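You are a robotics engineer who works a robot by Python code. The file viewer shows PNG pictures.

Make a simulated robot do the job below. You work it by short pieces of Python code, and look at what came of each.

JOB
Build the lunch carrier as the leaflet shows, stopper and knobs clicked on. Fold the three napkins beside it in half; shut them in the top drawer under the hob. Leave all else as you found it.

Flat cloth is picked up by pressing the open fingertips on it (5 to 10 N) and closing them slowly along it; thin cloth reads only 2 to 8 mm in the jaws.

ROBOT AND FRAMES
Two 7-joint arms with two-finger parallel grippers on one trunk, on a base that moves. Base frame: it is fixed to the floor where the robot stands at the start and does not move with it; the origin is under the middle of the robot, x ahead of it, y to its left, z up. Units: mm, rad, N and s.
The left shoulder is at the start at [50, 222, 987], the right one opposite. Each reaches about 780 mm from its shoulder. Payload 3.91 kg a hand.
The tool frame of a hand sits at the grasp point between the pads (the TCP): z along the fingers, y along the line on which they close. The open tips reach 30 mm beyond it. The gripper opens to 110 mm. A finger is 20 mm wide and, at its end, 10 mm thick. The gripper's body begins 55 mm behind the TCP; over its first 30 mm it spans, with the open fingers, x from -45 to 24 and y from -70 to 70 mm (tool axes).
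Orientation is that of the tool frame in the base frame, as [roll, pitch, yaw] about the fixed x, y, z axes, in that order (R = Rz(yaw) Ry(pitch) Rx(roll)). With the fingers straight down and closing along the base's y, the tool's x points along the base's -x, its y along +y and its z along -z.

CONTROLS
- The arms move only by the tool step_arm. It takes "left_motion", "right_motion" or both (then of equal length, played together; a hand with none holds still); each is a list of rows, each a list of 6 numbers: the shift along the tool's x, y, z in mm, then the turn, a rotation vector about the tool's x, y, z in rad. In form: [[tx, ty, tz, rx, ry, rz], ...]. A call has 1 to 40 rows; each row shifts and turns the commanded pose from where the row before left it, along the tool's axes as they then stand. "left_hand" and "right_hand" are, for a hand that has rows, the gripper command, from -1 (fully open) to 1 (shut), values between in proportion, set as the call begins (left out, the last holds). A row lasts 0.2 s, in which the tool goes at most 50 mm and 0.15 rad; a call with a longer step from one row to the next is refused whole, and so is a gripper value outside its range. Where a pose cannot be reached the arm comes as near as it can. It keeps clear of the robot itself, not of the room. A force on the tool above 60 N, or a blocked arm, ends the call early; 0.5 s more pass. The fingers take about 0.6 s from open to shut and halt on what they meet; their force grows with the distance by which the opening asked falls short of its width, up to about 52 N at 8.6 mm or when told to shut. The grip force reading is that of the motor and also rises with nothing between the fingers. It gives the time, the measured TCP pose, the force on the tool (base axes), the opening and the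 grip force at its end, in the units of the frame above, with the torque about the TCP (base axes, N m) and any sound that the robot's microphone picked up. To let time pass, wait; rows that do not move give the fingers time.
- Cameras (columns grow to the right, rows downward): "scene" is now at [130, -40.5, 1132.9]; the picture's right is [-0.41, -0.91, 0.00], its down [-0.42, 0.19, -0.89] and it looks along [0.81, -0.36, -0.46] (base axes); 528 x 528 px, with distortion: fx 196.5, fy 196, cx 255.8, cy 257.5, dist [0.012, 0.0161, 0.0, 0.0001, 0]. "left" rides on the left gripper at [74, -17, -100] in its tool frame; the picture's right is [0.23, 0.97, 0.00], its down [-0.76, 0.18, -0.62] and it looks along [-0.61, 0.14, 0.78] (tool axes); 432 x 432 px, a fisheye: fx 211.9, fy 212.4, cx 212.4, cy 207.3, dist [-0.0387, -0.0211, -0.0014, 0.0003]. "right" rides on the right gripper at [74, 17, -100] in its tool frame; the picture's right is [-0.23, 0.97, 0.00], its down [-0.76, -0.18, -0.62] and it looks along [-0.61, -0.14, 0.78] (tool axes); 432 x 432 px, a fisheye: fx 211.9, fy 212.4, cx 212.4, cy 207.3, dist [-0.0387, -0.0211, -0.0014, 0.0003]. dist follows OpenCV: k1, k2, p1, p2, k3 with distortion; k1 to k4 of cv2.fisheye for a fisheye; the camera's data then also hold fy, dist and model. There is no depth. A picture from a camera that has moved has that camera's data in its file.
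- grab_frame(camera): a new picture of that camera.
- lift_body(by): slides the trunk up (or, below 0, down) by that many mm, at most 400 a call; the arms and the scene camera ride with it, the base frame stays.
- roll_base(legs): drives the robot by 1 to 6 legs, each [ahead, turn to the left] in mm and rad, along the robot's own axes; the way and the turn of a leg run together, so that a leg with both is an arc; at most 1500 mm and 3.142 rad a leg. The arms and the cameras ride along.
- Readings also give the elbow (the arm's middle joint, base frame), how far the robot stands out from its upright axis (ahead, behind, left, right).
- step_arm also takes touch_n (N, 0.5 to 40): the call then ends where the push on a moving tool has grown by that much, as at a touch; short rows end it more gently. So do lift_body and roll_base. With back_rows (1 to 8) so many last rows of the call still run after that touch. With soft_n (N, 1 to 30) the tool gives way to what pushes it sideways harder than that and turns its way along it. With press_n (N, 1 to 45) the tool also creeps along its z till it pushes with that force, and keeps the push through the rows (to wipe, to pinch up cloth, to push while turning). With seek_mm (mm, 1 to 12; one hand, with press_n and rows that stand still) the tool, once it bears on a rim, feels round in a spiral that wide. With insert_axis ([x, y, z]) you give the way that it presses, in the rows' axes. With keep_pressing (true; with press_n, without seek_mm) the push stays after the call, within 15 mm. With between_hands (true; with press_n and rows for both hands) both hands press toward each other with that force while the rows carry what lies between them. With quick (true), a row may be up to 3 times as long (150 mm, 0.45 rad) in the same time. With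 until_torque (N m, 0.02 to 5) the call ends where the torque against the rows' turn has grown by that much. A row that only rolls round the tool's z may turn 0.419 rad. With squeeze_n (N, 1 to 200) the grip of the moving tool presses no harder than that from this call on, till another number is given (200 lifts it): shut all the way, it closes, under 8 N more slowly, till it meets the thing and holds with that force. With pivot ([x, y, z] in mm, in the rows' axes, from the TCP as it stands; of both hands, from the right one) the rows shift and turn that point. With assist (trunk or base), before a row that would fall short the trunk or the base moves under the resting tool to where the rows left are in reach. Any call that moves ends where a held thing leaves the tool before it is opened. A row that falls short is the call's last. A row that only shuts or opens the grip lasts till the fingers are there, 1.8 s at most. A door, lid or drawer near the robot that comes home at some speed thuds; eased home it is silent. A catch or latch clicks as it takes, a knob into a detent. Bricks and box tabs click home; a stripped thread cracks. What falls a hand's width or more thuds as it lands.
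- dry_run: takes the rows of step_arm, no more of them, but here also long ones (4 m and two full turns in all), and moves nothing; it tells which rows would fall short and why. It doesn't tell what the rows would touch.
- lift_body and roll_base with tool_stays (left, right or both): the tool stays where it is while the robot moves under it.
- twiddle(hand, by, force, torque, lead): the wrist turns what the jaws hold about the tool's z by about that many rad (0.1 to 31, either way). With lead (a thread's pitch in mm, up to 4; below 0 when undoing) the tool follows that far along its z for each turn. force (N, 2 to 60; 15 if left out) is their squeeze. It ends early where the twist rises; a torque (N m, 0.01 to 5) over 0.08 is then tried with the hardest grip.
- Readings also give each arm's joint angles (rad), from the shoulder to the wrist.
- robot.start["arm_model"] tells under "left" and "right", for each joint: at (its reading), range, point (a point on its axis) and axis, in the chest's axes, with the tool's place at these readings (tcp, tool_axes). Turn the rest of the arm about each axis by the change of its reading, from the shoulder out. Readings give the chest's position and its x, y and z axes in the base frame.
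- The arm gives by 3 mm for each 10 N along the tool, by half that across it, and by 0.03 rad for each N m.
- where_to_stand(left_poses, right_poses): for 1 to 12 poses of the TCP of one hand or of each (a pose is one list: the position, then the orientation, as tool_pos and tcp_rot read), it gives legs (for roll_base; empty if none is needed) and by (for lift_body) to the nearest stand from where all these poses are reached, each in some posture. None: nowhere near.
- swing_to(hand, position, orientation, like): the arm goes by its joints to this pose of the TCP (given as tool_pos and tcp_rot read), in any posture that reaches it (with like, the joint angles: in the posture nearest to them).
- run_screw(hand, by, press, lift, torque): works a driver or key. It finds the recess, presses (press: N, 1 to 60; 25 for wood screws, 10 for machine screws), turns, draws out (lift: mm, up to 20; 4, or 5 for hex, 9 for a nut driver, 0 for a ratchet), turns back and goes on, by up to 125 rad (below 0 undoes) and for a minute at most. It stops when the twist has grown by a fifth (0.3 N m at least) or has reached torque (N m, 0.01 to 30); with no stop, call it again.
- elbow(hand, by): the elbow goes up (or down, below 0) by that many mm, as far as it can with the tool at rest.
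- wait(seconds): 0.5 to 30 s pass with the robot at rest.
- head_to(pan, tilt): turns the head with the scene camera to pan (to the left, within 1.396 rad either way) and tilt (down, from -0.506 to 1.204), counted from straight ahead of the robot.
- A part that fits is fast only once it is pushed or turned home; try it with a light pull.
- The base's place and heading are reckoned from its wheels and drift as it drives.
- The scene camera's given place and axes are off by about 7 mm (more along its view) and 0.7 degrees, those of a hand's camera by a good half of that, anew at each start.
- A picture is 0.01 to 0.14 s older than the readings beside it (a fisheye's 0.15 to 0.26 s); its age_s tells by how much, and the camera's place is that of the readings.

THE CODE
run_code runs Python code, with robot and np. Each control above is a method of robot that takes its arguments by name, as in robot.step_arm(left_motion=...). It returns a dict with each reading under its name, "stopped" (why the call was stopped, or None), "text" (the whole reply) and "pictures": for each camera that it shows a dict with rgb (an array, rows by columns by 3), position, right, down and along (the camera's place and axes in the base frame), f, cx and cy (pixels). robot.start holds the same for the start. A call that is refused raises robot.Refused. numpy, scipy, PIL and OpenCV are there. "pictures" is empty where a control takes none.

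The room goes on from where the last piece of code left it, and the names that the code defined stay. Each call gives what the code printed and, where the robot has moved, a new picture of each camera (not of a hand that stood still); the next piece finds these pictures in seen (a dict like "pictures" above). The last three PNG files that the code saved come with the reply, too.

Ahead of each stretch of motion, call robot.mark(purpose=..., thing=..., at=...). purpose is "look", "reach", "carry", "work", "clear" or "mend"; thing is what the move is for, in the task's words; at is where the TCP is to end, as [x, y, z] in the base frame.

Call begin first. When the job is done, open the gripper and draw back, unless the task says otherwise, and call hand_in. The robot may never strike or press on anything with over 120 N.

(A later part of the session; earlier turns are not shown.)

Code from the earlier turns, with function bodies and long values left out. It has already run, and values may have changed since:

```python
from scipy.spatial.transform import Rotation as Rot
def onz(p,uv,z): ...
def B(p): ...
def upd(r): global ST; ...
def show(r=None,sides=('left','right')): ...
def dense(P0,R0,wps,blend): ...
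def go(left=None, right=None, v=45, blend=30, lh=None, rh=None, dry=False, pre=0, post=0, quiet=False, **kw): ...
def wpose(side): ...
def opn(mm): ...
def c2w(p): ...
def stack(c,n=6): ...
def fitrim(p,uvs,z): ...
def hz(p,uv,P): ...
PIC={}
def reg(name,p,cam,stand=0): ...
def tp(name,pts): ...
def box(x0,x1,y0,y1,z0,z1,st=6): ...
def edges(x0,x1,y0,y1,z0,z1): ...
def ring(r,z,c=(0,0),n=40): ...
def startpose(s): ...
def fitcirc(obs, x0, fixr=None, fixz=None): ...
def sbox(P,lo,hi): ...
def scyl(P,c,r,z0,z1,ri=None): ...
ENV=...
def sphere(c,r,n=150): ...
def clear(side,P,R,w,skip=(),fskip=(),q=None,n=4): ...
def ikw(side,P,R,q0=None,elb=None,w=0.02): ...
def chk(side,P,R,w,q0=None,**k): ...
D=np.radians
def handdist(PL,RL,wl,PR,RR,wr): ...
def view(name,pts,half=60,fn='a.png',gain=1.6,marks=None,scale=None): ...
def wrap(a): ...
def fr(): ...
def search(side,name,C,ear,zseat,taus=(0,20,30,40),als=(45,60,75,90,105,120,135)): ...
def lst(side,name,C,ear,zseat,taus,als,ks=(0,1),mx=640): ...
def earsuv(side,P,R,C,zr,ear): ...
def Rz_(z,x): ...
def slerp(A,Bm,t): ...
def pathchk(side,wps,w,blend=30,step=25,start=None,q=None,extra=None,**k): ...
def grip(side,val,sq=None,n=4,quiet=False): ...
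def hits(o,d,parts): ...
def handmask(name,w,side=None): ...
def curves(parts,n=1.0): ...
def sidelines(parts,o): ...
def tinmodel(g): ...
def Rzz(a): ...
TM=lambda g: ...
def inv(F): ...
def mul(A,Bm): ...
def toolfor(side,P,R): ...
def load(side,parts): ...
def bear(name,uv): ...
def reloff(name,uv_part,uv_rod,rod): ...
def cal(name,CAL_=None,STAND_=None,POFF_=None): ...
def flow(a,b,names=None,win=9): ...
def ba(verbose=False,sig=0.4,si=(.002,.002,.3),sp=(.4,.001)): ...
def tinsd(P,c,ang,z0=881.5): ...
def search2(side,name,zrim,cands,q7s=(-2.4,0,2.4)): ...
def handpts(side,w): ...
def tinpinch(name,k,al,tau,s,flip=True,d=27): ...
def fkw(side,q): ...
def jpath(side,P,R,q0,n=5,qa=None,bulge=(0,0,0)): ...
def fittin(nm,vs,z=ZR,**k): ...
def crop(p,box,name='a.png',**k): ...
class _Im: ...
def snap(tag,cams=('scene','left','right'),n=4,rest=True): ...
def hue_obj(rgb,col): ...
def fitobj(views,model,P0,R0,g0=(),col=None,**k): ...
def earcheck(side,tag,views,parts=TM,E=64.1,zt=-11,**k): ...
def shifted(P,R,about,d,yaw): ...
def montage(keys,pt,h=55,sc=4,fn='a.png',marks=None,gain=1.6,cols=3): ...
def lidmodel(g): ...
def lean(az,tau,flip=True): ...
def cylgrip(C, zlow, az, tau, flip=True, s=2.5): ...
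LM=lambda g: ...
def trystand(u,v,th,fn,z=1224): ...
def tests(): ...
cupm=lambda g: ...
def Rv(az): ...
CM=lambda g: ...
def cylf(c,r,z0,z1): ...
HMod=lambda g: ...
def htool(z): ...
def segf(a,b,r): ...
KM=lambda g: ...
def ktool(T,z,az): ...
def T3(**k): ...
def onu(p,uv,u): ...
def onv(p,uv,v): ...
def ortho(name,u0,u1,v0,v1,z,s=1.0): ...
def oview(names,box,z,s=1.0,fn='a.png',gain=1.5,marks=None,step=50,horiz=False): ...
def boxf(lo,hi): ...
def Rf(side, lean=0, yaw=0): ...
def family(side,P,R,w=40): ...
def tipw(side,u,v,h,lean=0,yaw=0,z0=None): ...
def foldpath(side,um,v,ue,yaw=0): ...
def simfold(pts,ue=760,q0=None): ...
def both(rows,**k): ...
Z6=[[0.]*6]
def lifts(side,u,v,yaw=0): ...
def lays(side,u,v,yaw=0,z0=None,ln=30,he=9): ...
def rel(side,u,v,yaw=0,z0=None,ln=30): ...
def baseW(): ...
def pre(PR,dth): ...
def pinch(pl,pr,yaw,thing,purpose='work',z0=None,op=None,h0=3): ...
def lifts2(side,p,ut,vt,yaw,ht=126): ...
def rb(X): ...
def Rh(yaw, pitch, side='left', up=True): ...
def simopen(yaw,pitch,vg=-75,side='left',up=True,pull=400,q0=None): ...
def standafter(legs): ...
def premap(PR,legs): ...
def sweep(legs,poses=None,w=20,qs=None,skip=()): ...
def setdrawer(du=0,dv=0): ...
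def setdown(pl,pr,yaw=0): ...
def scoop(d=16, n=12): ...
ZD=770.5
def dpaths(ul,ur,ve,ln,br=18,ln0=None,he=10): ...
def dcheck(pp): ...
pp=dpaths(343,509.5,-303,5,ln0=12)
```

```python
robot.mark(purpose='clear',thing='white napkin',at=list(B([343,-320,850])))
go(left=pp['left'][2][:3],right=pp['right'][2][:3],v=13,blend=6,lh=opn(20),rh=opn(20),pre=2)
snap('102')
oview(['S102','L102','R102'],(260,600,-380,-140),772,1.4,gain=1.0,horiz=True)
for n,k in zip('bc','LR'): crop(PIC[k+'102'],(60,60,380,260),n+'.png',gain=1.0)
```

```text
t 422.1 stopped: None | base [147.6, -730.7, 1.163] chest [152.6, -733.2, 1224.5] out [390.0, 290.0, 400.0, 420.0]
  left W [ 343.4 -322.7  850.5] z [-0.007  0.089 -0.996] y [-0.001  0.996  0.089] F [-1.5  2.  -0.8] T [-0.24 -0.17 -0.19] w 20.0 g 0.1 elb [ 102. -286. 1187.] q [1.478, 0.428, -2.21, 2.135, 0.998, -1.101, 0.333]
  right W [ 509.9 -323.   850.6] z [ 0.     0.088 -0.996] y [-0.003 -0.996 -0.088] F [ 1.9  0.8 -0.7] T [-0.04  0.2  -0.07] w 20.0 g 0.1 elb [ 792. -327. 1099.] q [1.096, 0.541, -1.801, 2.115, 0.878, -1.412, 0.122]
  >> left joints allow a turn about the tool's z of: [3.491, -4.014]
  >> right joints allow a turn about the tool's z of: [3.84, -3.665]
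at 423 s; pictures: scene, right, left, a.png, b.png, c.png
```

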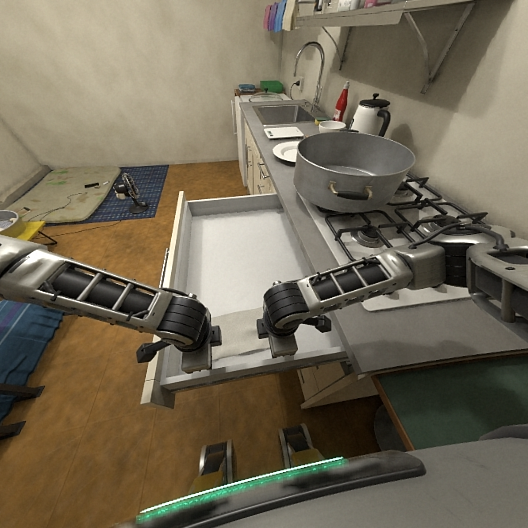

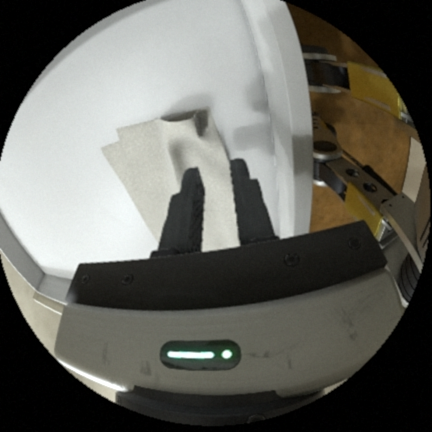

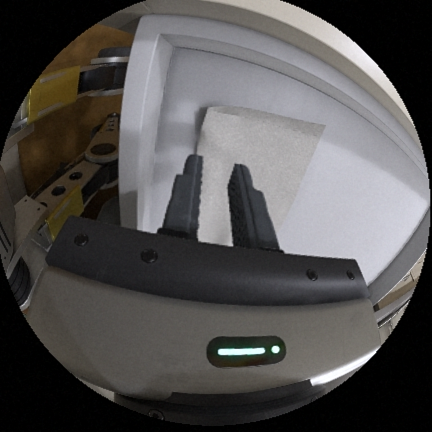

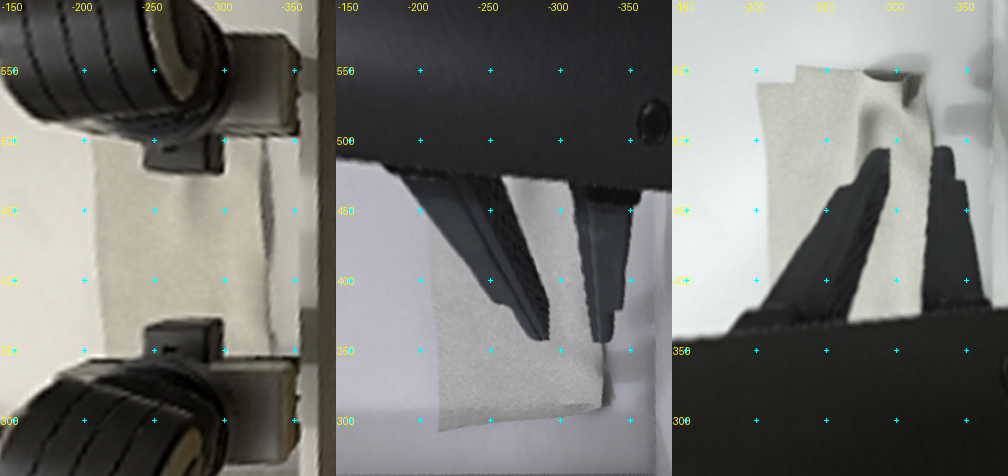

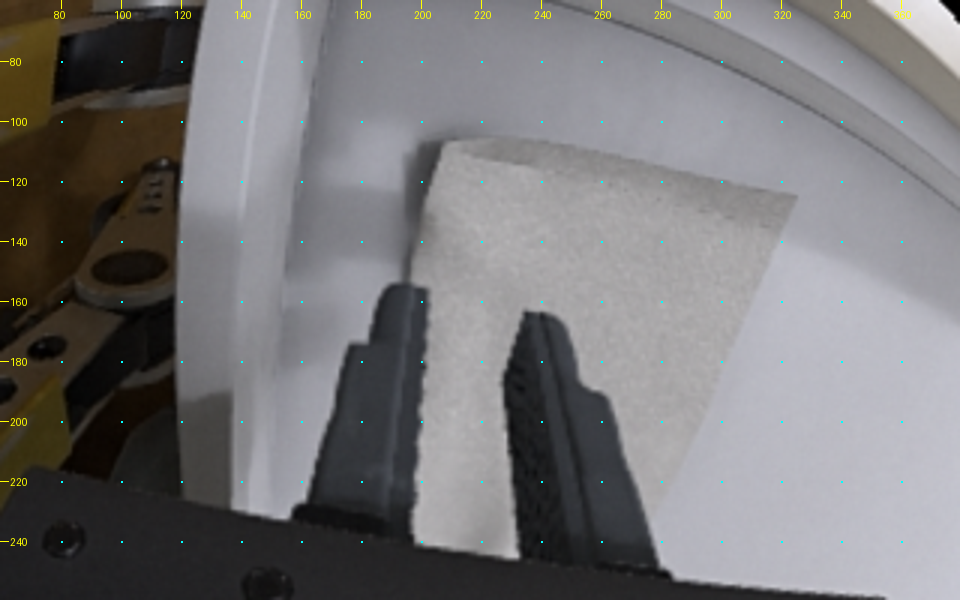

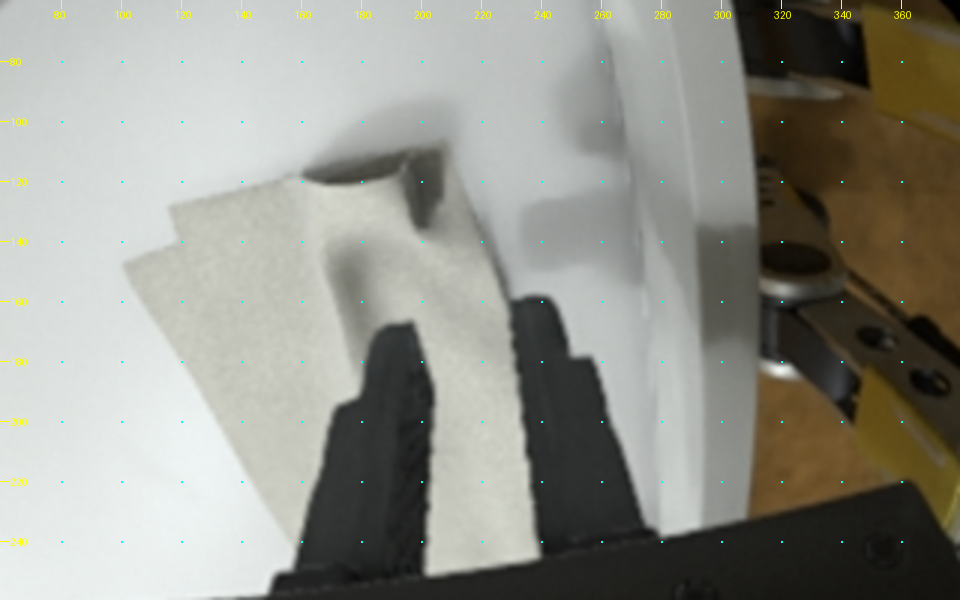

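```python
print(onz(cal('R102'),np.array([(116,128),(120,140.5),(100.5,147),(160,117.5),(208,107)]),771).round(1))
print(onz(cal('R101'),np.array([(108,136),(112,151),(90.5,159.5)]),771).round(1))
print(T3(R101=(108,136),R102=(116,128)),T3(R101=(90.5,159.5),R102=(100.5,147)),T3(L101=(334.5,135),L102=(325,125)))
oview(['R102'],(460,590,-350,-180),771,6,gain=.6,step=10)
```

```text
[[ 554.1 -228.5  771. ]
 [ 540.3 -227.2  771. ]
 [ 541.2 -200.3  771. ]
 [ 549.5 -275.9  771. ]
 [ 547.9 -319.3  771. ]]
[[ 555.6 -228.5  771. ]
 [ 542.5 -226.1  771. ]
 [ 542.1 -199.9  771. ]]
(array([ 553.541, -222.945,  763.228]), [0.8, 0.6]) (array([ 541.534, -199.649,  770.475]), [0.5, 0.4]) (array([ 293.072, -206.29 ,  762.768]), [0.2, 0.2])
at 423 s; pictures: a.png
```

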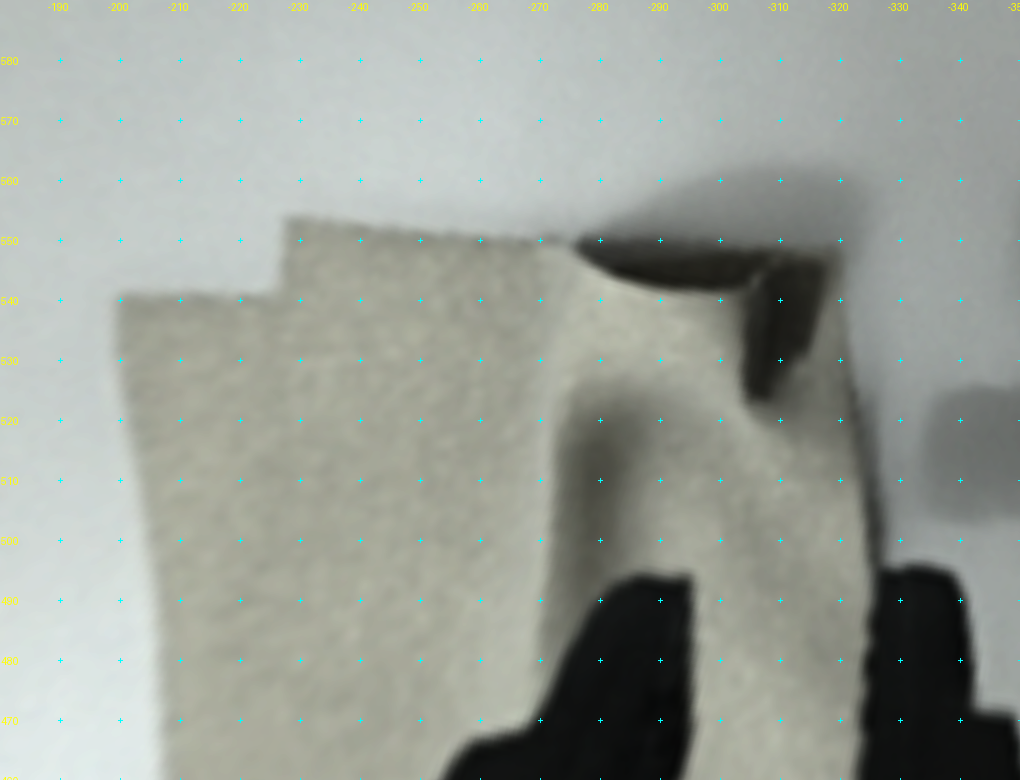

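```python
RM=Rv(270)
R_=[((512,-300,880),Rv(340)),((548,-245,850),RM),((554,-241,812),RM)]
L_=[tipw('left',343,-315,100,3,90,ZD),tipw('left',343,-280,185,0,90,ZD)]
pathchk('right',R_,10,step=8,blend=15,skip=('dfloor',));pathchk('left',L_,30,step=8,blend=15,skip=('dfloor',))
A=dense(*wpose('left'),L_,15);Bq=dense(*wpose('right'),R_,15)
print([handdist(A[0][int(t*(len(A[0])-1))],Rot.from_quat(A[1][int(t*(len(A[0])-1))]).as_matrix(),30,Bq[0][int(t*(len(Bq[0])-1))],Rot.from_quat(Bq[1][int(t*(len(Bq[0])-1))]).as_matrix(),20) for t in np.linspace(0,1,8)])
t=go(left=L_,right=R_,dry=True,blend=15)
if 'every row' in t:
    robot.mark(purpose='mend',thing='white napkin (smooth the upper corner)',at=list(B([549,-215,800])))
    go(left=L_,right=R_,v=45,blend=15,lh=opn(24),rh=1)
    snap('103')
    oview(['S103','L103','R103'],(260,600,-380,-140),769,1.4,gain=.8,horiz=True,marks=[wpose('right')[0]])
    crop(PIC['R103'],(100,60,340,240),'b.png',gain=.8)
```

```text
right len 562 ikerr 0 qend [ 0.91  0.61 -1.5   1.77  0.97 -1.38  1.2 ] limit margin [1.85 0.94 0.76 0.4  1.79 0.53 1.77] elb [ 809. -358. 1068.] 
    [((24.1, 0.0), ('fing', 'dside')), ((26.0, 1.0), ('body', 'counter')), ((47.5, 1.0), ('fore', 'hob')), ((51.3, 0.0), ('cam', 'counter')), ((54.0, 0.0), ('body', 'dside'))]
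left len 145 ikerr 0 qend [ 1.79  0.55 -1.98  2.15  1.57 -1.22 -0.01] limit margin [1.18 0.83 0.36 0.31 1.29 0.78 2.67] elb [  72. -301. 1273.] 
    [((14.6, 0.0), ('fing', 'dside')), ((53.7, 0.0), ('body', 'dside')), ((60.8, 0.0), ('cam', 'panel')), ((73.0, 0.17), ('fing', 'dfront')), ((91.0, 0.22), ('fing', 'panel'))]
[np.float64(58.3), np.float64(61.0), np.float64(69.0), np.float64(71.9), np.float64(75.6), np.float64(90.0), np.float64(103.1), np.float64(116.9)]
dry 14 every row is in reach
t 425.9 stopped: None | base [147.6, -730.7, 1.163] chest [152.6, -733.3, 1224.3] out [420.0, 290.0, 430.0, 440.0]
  left W [ 342.9 -279.8  985.6] z [ 0.002  0.002 -1.   ] y [0.005 1.    0.002] F [-0.3 -0.9 -0.5] T [ 0.2  -0.   -0.19] w 24.1 g 0.0 elb [  72. -302. 1273.] q [1.789, 0.548, -1.979, 2.15, 1.567, -1.222, -0.012]
  right W [ 553.1 -241.4  811.6] z [-0.001 -0.005 -1.   ] y [-1.    -0.002  0.001] F [ 1.4  1.  -1.3] T [-0.02  0.21  0.11] w 0.0 g 36.0 elb [ 808. -358. 1068.] q [0.908, 0.606, -1.499, 1.765, 0.976, -1.381, 1.196]
  >> left joints allow a turn about the tool's z of: [2.967, -2.967]
  >> right joints allow a turn about the tool's z of: [2.618, -4.363]
at 426 s; pictures: scene, right, left, a.png, b.png
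```

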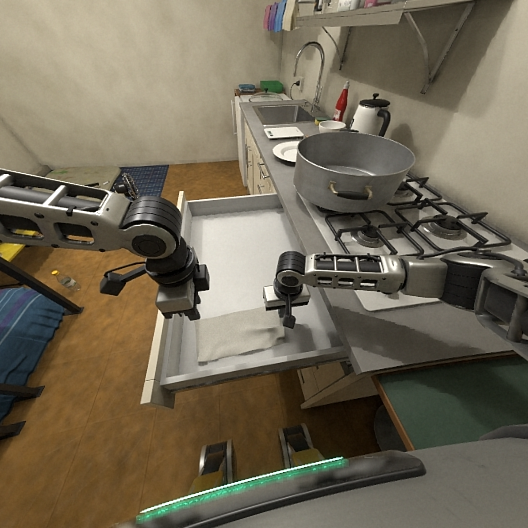

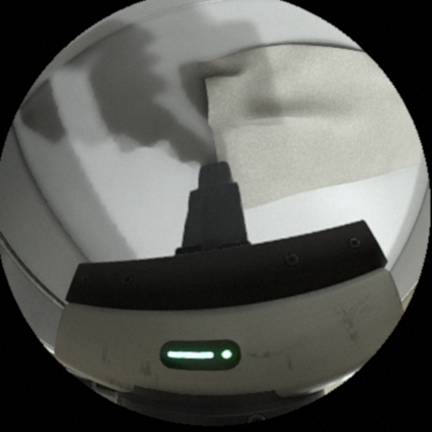

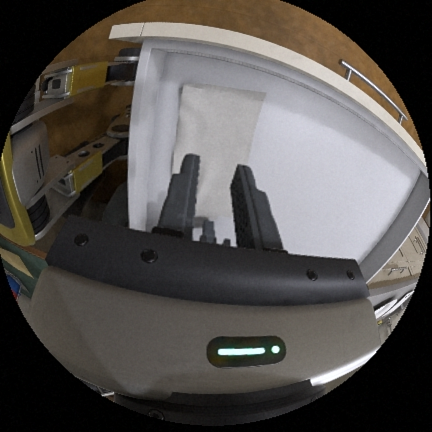

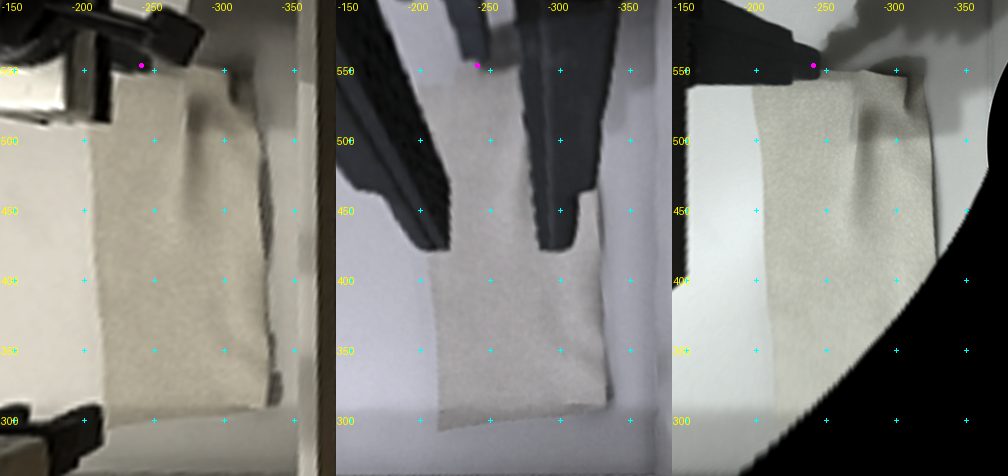

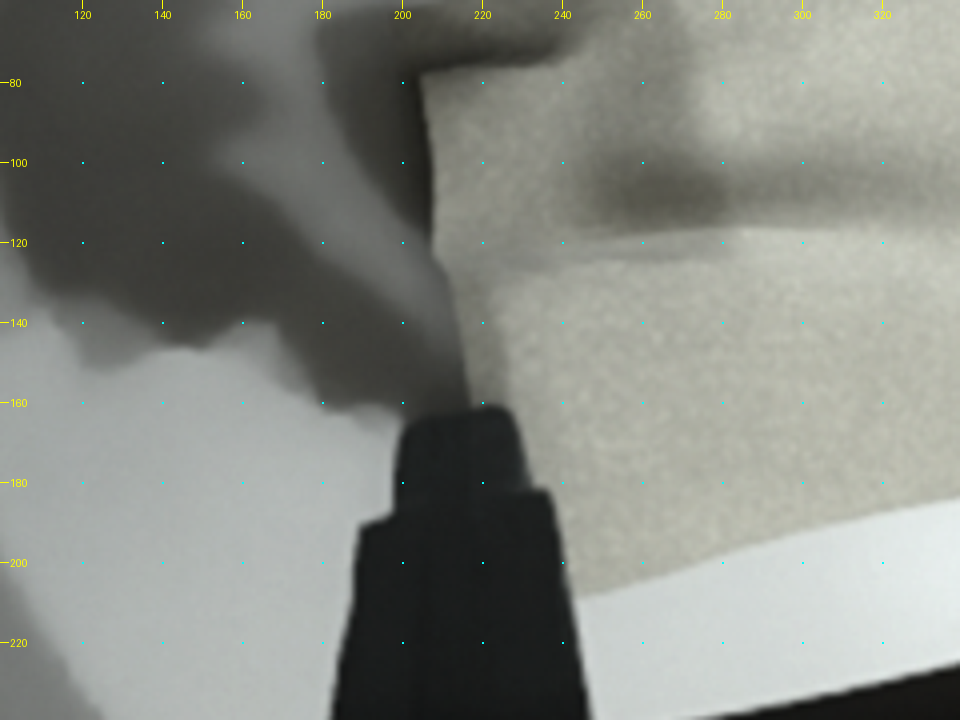

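```python
go(right=[((552.5,-241,803),RM)],v=6,quiet=True)
r=upd(robot.step_arm(right_motion=Z6*4,press_n=5));show(r,['right'])
P,R=wpose('right');d=R.T@np.array([-6,26,0.])/8
r=upd(robot.step_arm(right_motion=[[float(d[0]),float(d[1]),0,0,0,0]]*8,press_n=5));show(r,['right'])
snap('104')
oview(['S104','L104','R104'],(260,600,-380,-140),769,1.4,gain=.8,horiz=True,marks=[wpose('right')[0]])
crop(PIC['R104'],(100,40,340,240),'b.png',gain=.8)
```

```text
t 428.1 stopped: None | base [147.7, -730.8, 1.163] chest [152.3, -733.8, 1224.4] out [420.0, 290.0, 430.0, 430.0]
  right W [ 552.4 -240.4  798.8] z [-0.002 -0.002 -1.   ] y [-1.    -0.004  0.002] F [ 2.3 -0.6  8.7] T [0.12 0.18 0.14] w 0.0 g 36.0 elb [ 804. -360. 1062.] q [0.887, 0.592, -1.506, 1.724, 0.958, -1.351, 1.18]
  >> right joints allow a turn about the tool's z of: [2.618, -4.538]
t 430.0 stopped: None | base [147.6, -730.7, 1.163] chest [152.4, -733.4, 1224.2] out [440.0, 290.0, 430.0, 420.0]
  right W [ 546.1 -214.9  798.9] z [-0.004 -0.003 -1.   ] y [-1.    -0.004  0.004] F [1.9 0.1 3.7] T [-0.06  0.12  0.02] w 0.0 g 35.4 elb [ 791. -349. 1063.] q [0.911, 0.538, -1.485, 1.618, 0.993, -1.349, 1.119]
  >> right joints allow a turn about the tool's z of: [2.618, -4.363]
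at 431 s; pictures: scene, right, a.png, b.png
```

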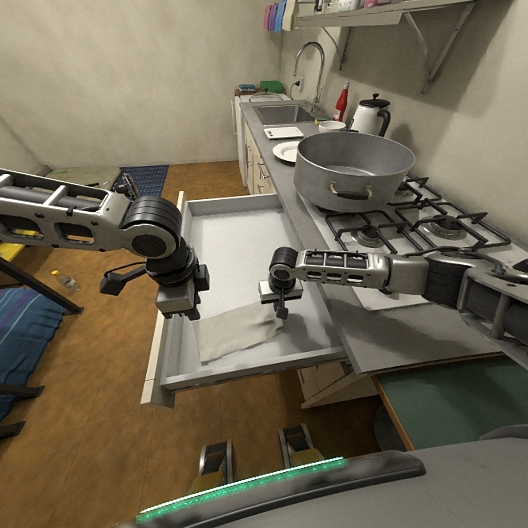

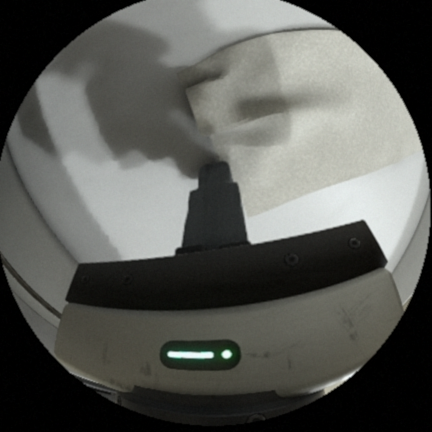

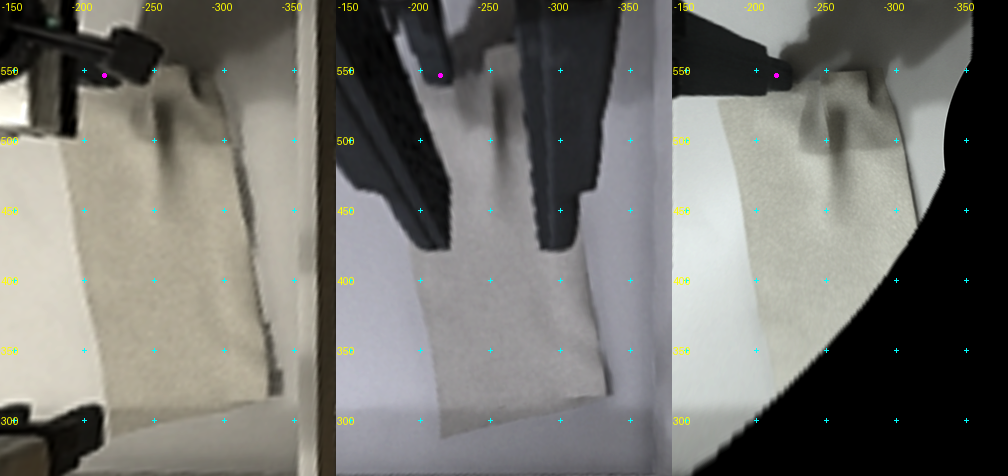

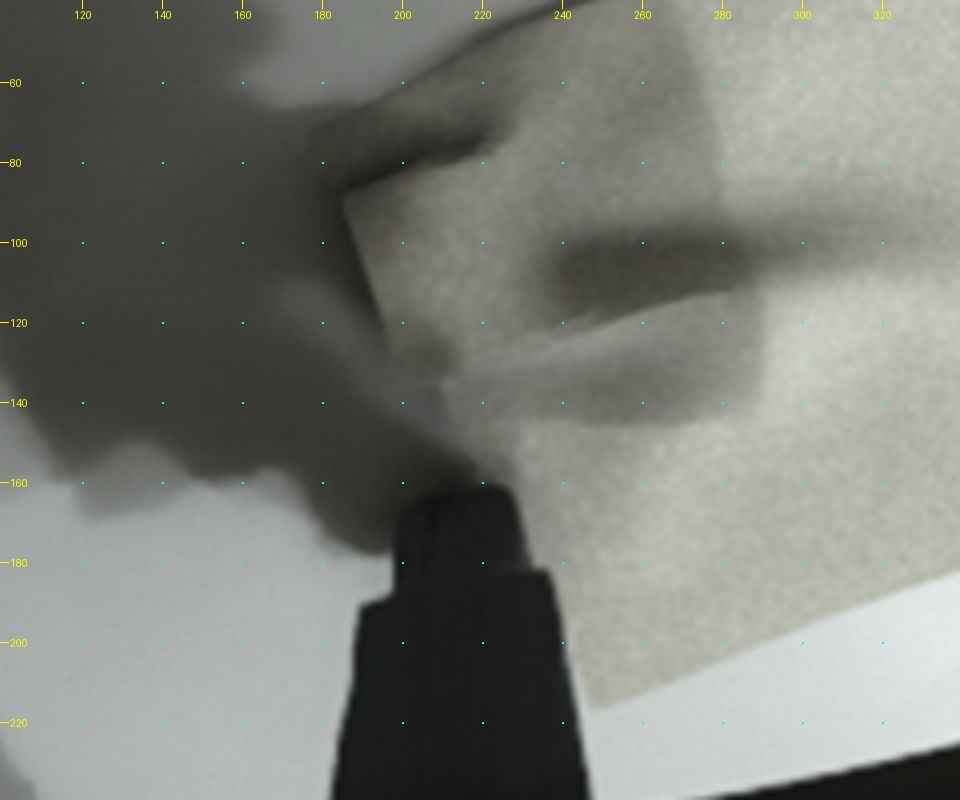

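```python
ZD=769.
RM2=Rv(278)
L_=[((348,-305,900),Rv(250)),((352,-321,830),RM2),((352,-321,804),RM2)]
pathchk('left',L_,50,step=8,blend=15,skip=('dfloor',))
A=dense(*wpose('left'),L_,15);PR_,RR_=wpose('right')
print([handdist(A[0][int(t*(len(A[0])-1))],Rot.from_quat(A[1][int(t*(len(A[0])-1))]).as_matrix(),50,PR_,RR_,0) for t in np.linspace(0,1,8)])
t=go(left=L_,dry=True,blend=15)
if 'every row' in t:
    robot.mark(purpose='mend',thing='white napkin (align the layers)',at=list(B([353,-325,799])))
    go(left=L_,v=45,blend=15,lh=opn(50))
    snap('105')
    oview(['S105','L105','R105'],(260,600,-380,-140),769,1.4,gain=.8,horiz=True,marks=[wpose('left')[0]])
    crop(PIC['L105'],(60,60,380,260),'b.png',gain=.8)
```

```text
left len 595 ikerr 0 qend [ 1.27  0.44 -2.11  1.95  1.02 -1.1   1.86] limit margin [1.18 0.84 0.46 0.36 1.28 0.78 1.14] elb [ 100. -300. 1134.] 
    [((18.4, 1.0), ('body', 'dside')), ((26.4, 1.0), ('body', 'dfront')), ((30.5, 0.98), ('fing', 'dside')), ((41.0, 0.97), ('body', 'panel')), ((50.4, 0.85), ('fing', 'dfront'))]
[np.float64(117.7), np.float64(118.5), np.float64(115.2), np.float64(110.8), np.float64(98.9), np.float64(89.7), np.float64(83.1), np.float64(81.7)]
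dry 15 every row is in reach
t 433.9 stopped: None | base [147.6, -730.7, 1.163] chest [152.4, -733.5, 1224.7] out [440.0, 290.0, 400.0, 420.0]
  left W [ 352.3 -321.1  803.9] z [-0.    -0.002 -1.   ] y [-0.99  -0.142  0.   ] F [-0.8  2.7  1.6] T [-0.29 -0.14  0.03] w 50.2 g 0.0 elb [ 102. -298. 1135.] q [1.279, 0.433, -2.114, 1.95, 1.025, -1.093, 1.869]
  >> left joints allow a turn about the tool's z of: [5.061, -2.269]
at 434 s; pictures: scene, left, a.png, b.png
```

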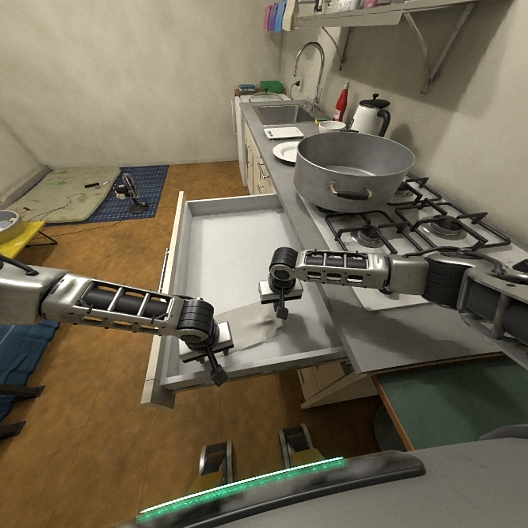

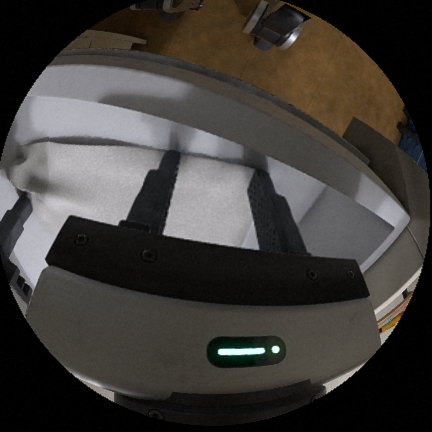

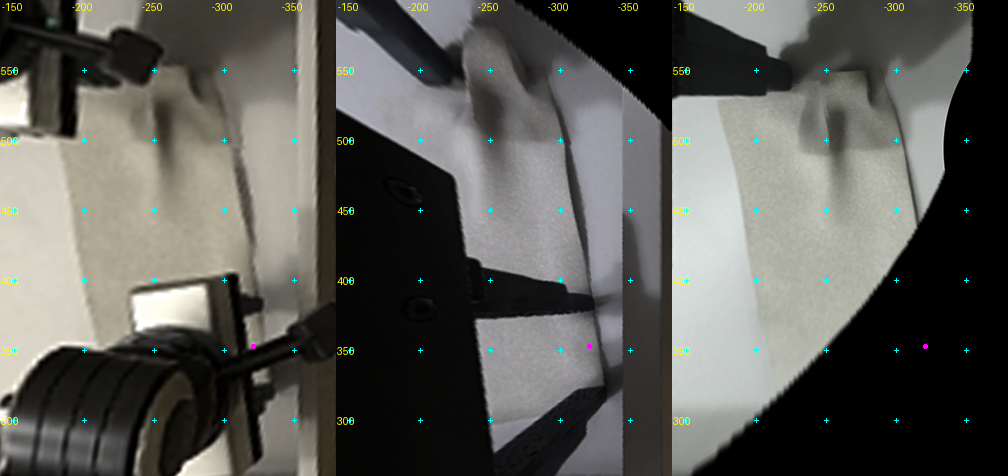

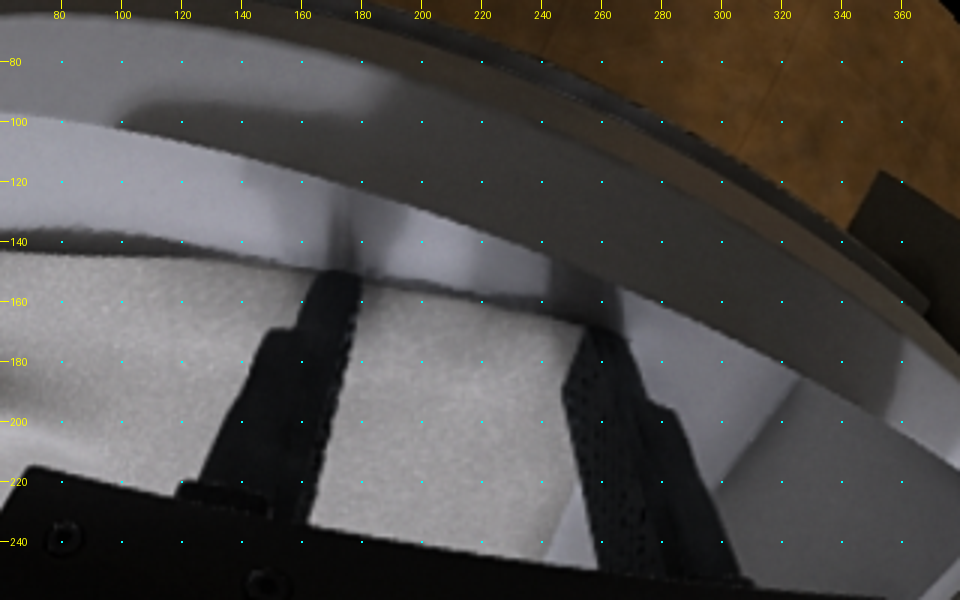

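```python
r=upd(robot.step_arm(left_motion=[[0,0,3,0,0,0]]+Z6*3,press_n=8));show(r)
P,R=wpose('left');c=np.array([320,-331,P[2]]);Rz=Rzz(D(-7))
go(left=[(c+Rz@(P-c),Rz@R)],v=6,press_n=8)
snap('106');show()
oview(['S106','L106','R106'],(260,600,-380,-140),769,1.4,gain=.8,horiz=True)
crop(PIC['R106'],(100,20,420,240),'b.png',gain=.8)
```

```text
t 435.5 stopped: None | base [147.6, -730.7, 1.163] chest [152.3, -733.7, 1224.8] out [440.0, 290.0, 400.0, 420.0]
  left W [ 352.3 -320.4  799.2] z [-0.002 -0.    -1.   ] y [-0.99  -0.139  0.002] F [-1.1  2.3  6.4] T [-0.35 -0.07 -0.11] w 50.2 g 0.1 elb [ 103. -299. 1132.] q [1.269, 0.429, -2.115, 1.934, 1.018, -1.087, 1.864]
  right W [ 546.1 -214.8  798.9] z [-0.004 -0.002 -1.   ] y [-1.    -0.004  0.004] F [2.  0.5 2.9] T [-0.05  0.14  0.01] w 0.0 g 35.4 elb [ 790. -350. 1063.] q [0.909, 0.536, -1.485, 1.616, 0.991, -1.347, 1.117]
  >> left joints allow a turn about the tool's z of: [5.061, -2.269]
t 437.7 stopped: None | base [147.6, -730.7, 1.163] chest [152.3, -733.7, 1224.8] out [440.0, 290.0, 390.0, 420.0]
  left W [ 353.2 -324.   799. ] z [-0.006  0.005 -1.   ] y [-1.    -0.021  0.006] F [-2.   3.5  8.9] T [-0.24  0.02 -0.23] w 50.2 g 0.7 elb [ 106. -296. 1134.] q [1.279, 0.415, -2.135, 1.943, 1.009, -1.084, 1.772]
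  >> left joints allow a turn about the tool's z of: [5.061, -2.269]
t 438.2 stopped: None | base [147.6, -730.7, 1.163] chest [152.3, -733.8, 1224.7] out [440.0, 290.0, 390.0, 420.0]
  left W [ 353.2 -324.   799. ] z [-0.006  0.005 -1.   ] y [-1.    -0.021  0.006] F [-1.7  3.5  8.4] T [-0.25  0.11 -0.24] w 50.2 g 0.4 elb [ 106. -296. 1134.] q [1.279, 0.415, -2.135, 1.943, 1.009, -1.084, 1.772]
  right W [ 546.1 -214.8  798.9] z [-0.004 -0.002 -1.   ] y [-1.    -0.004  0.004] F [1.8 0.7 2.8] T [-0.06  0.12  0.01] w 0.0 g 35.2 elb [ 790. -350. 1063.] q [0.909, 0.536, -1.485, 1.616, 0.991, -1.347, 1.117]
at 438 s; pictures: scene, left, a.png, b.png
```

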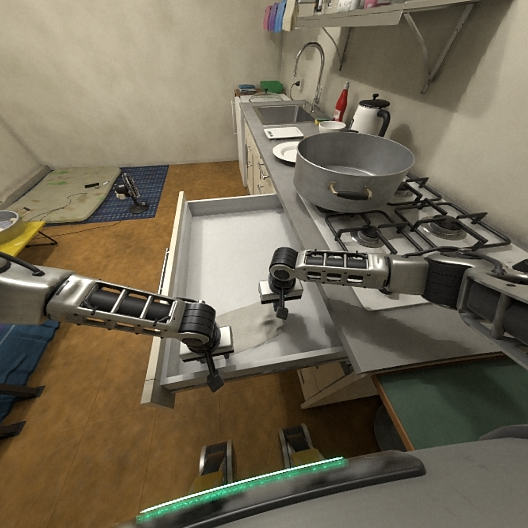

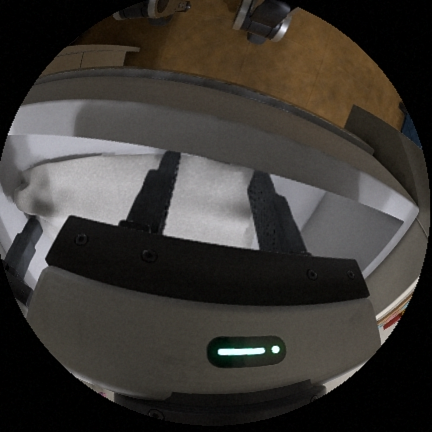

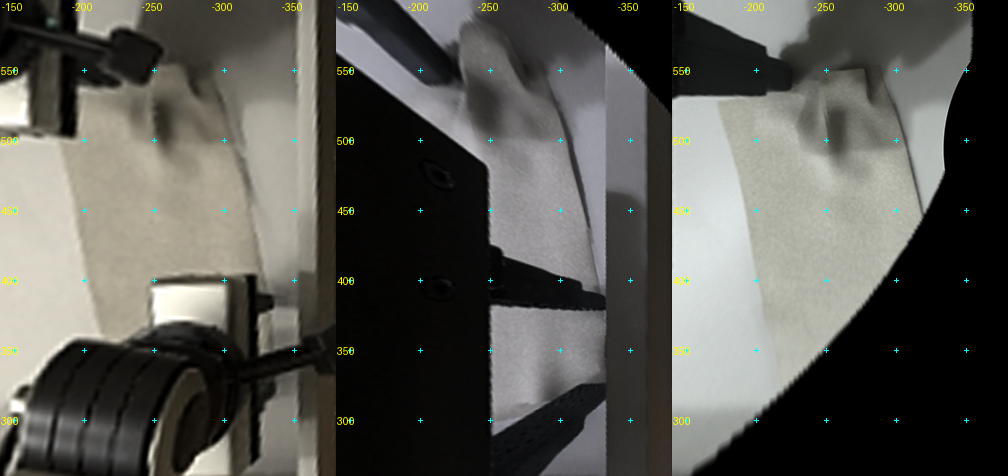

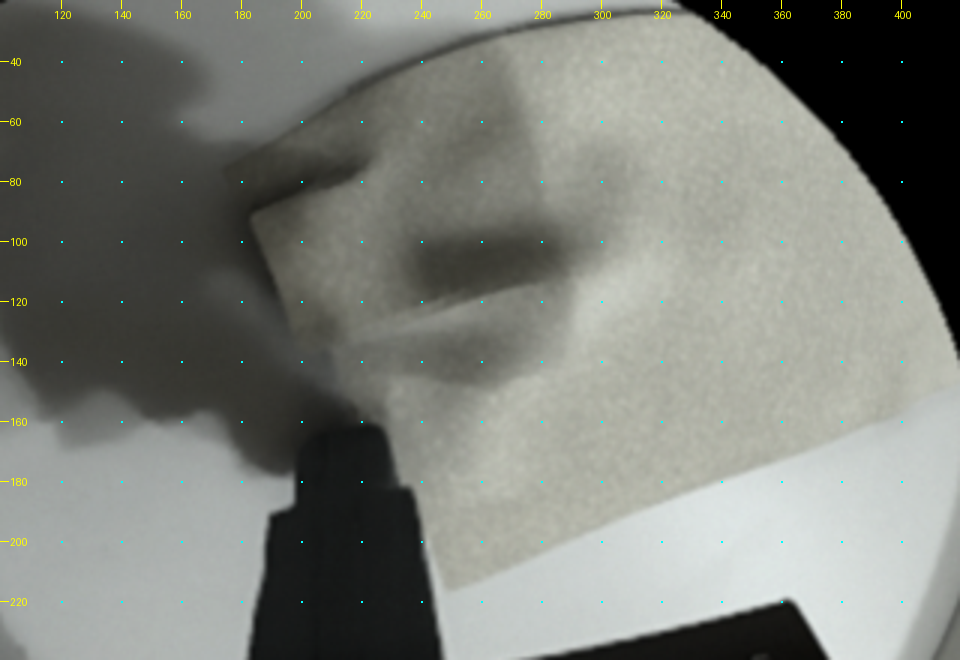

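```python
RS_=Rv(8)
PL0=wpose('left');PR0=wpose('right')
L_=[(PL0[0]+[0,0,35],None),((348,-305,900),Rv(240)),tipw('left',343,-280,186,0,90,ZD)]
R_=[(PR0[0]+[0,0,35],None),((530,-240,860),Rv(320)),((519,-257,838),RS_)]
pathchk('left',L_,50,step=10,blend=12,skip=('dfloor',));pathchk('right',R_,72,step=10,blend=12,skip=('dfloor',));chk('right',np.array([519,-257,799.]),RS_,98,skip=('dfloor',))
A=dense(*wpose('left'),L_,12);Bq=dense(*wpose('right'),R_,12)
print([handdist(A[0][int(t*(len(A[0])-1))],Rot.from_quat(A[1][int(t*(len(A[0])-1))]).as_matrix(),50,Bq[0][int(t*(len(Bq[0])-1))],Rot.from_quat(Bq[1][int(t*(len(Bq[0])-1))]).as_matrix(),70) for t in np.linspace(0,1,8)])
robot.mark(purpose='mend',thing='white napkin (smooth the wrinkle)',at=list(B([519,-257,799])))
go(left=L_[:1],right=R_[:1],v=16,quiet=True)
go(left=L_[1:],right=R_[1:],v=45,blend=12,lh=opn(24),rh=opn(70))
snap('107')
oview(['S107','L107','R107'],(260,600,-380,-140),769,1.4,gain=.8,horiz=True,marks=[wpose('right')[0]])
crop(PIC['R107'],(60,40,380,260),'b.png',gain=.8)
```

```text
left len 562 ikerr 0 qend [ 1.8   0.54 -2.    2.15  1.58 -1.21 -0.01] limit margin [1.17 0.82 0.43 0.36 1.29 0.8  1.22] elb [  74. -302. 1277.] 
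    [((19.2, 0.0), ('body', 'dside')), ((28.3, 0.0), ('body', 'dfront')), ((32.0, 0.0), ('fing', 'dside')), ((45.0, 0.0), ('body', 'panel')), ((50.6, 0.18), ('fing', 'dfront'))]
right len 600 ikerr 0 qend [ 1.13  0.53 -1.73  1.84  1.09 -1.32 -0.31] limit margin [1.84 0.93 0.84 0.67 1.77 0.58 1.86] elb [ 789. -322. 1107.] 
    [((33.4, 0.0), ('body', 'counter')), ((37.4, 0.97), ('cam', 'counter')), ((43.1, 0.0), ('fore', 'hob')), ((48.7, 0.03), ('fing', 'counter')), ((53.3, 0.0), ('elbow', 'hob'))]
right [ 519. -257.  799.] ik 0.0 0.0 [ 1.09  0.49 -1.79  1.74  1.05 -1.23 -0.32] elb [ 779. -323. 1095.] [(13.5, 'cam', 'counter'), (41.8, 'body', 'dside'), (45.2, 'fing', 'dside'), (64.4, 'fore', 'hob')]
[np.float64(84.5), np.float64(78.0), np.float64(75.6), np.float64(75.1), np.float64(74.4), np.float64(83.0), np.float64(82.6), np.float64(78.0)]
t 442.7 stopped: None | base [147.6, -730.7, 1.163] chest [152.6, -733.2, 1225.5] out [410.0, 290.0, 430.0, 420.0]
  left W [ 343.  -280.4  985. ] z [ 0.002  0.002 -1.   ] y [0.002 1.    0.002] F [ 0.7  0.7 -1.5] T [ 0.11 -0.02 -0.22] w 25.8 g 0.0 elb [  74. -302. 1278.] q [1.803, 0.539, -2.002, 2.152, 1.569, -1.201, -0.003]
  right W [ 518.5 -256.8  837.7] z [-0.003 -0.    -1.   ] y [ 0.138 -0.99  -0.   ] F [ 0.8  1.7 -0.2] T [-0.06  0.13  0.02] w 70.5 g 0.1 elb [ 789. -322. 1106.] q [1.117, 0.532, -1.719, 1.836, 1.082, -1.325, -0.312]
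  >> left joints allow a turn about the tool's z of: [2.967, -2.967]
  >> right joints allow a turn about the tool's z of: [4.189, -2.793]
at 443 s; pictures: scene, right, left, a.png, b.png
```

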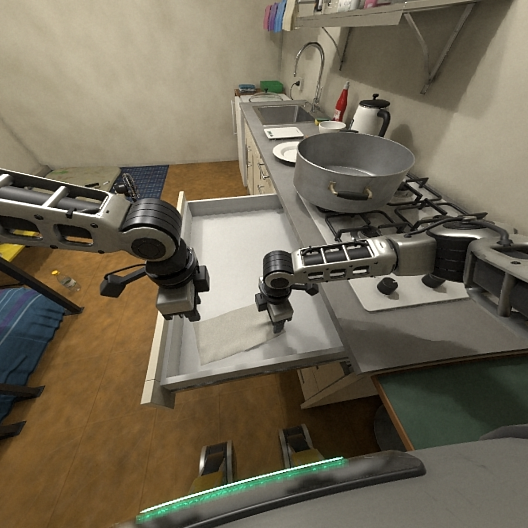

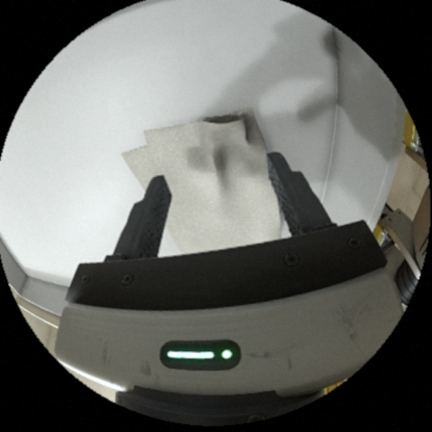

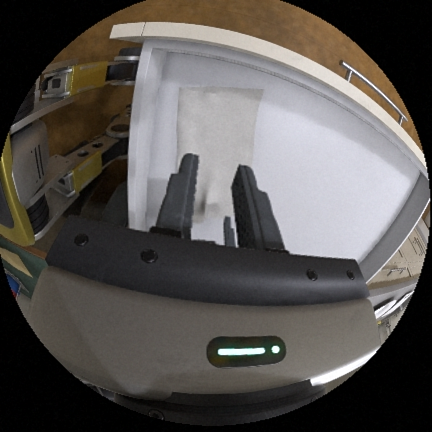

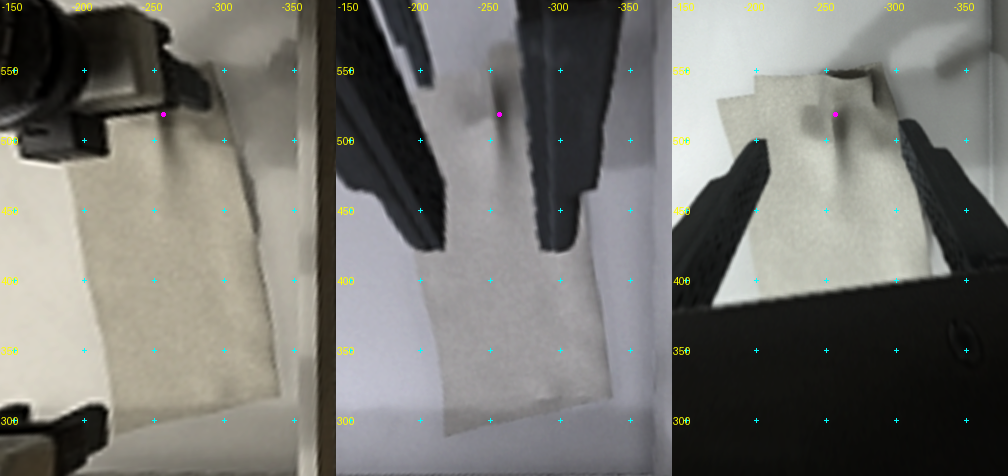

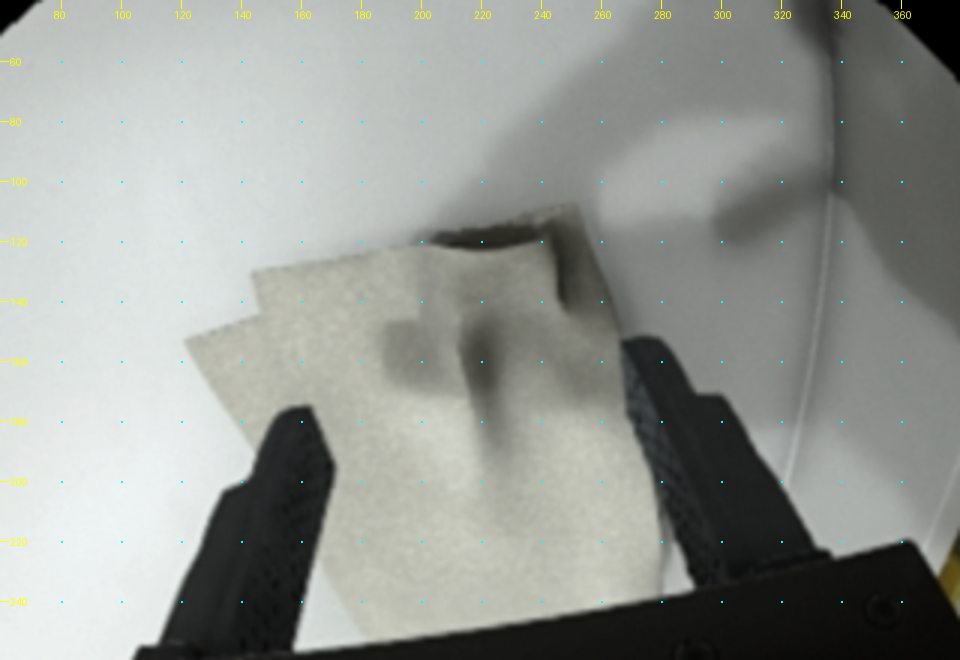

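```python
go(right=[((516,-254,812),RS_),((516,-254,803),RS_)],v=14,blend=2,quiet=True)
r=upd(robot.step_arm(right_motion=Z6*4,press_n=7));show(r,['right'])
r=upd(robot.step_arm(right_motion=Z6*4,press_n=7,right_hand=opn(96)));show(r,['right'])
snap('108')
oview(['S108','L108','R108'],(260,600,-380,-140),769,1.4,gain=.8,horiz=True,marks=[wpose('right')[0]])
crop(PIC['R108'],(60,40,380,260),'b.png',gain=.8)
```

```text
t 445.4 stopped: None | base [147.7, -730.8, 1.163] chest [152.3, -733.9, 1225.7] out [420.0, 290.0, 430.0, 400.0]
  right W [ 515.8 -253.8  798.9] z [ 0.004  0.004 -1.   ] y [ 0.136 -0.991 -0.004] F [ 2.5 -0.4  9.6] T [ 0.08 -0.06  0.05] w 70.5 g 0.0 elb [ 776. -325. 1087.] q [1.051, 0.483, -1.745, 1.719, 1.025, -1.26, -0.34]
  >> right joints allow a turn about the tool's z of: [4.189, -2.793]
t 446.6 stopped: None | base [147.6, -730.7, 1.163] chest [152.3, -733.5, 1225.5] out [420.0, 290.0, 430.0, 410.0]
  right W [ 515.8 -253.1  798.9] z [ 0.002  0.004 -1.   ] y [ 0.136 -0.991 -0.004] F [1.1 3.4 7.3] T [-0.37 -0.06  0.02] w 96.0 g 0.1 elb [ 777. -326. 1087.] q [1.052, 0.485, -1.745, 1.721, 1.025, -1.26, -0.34]
  >> right joints allow a turn about the tool's z of: [4.189, -2.793]
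at 447 s; pictures: scene, right, a.png, b.png
```

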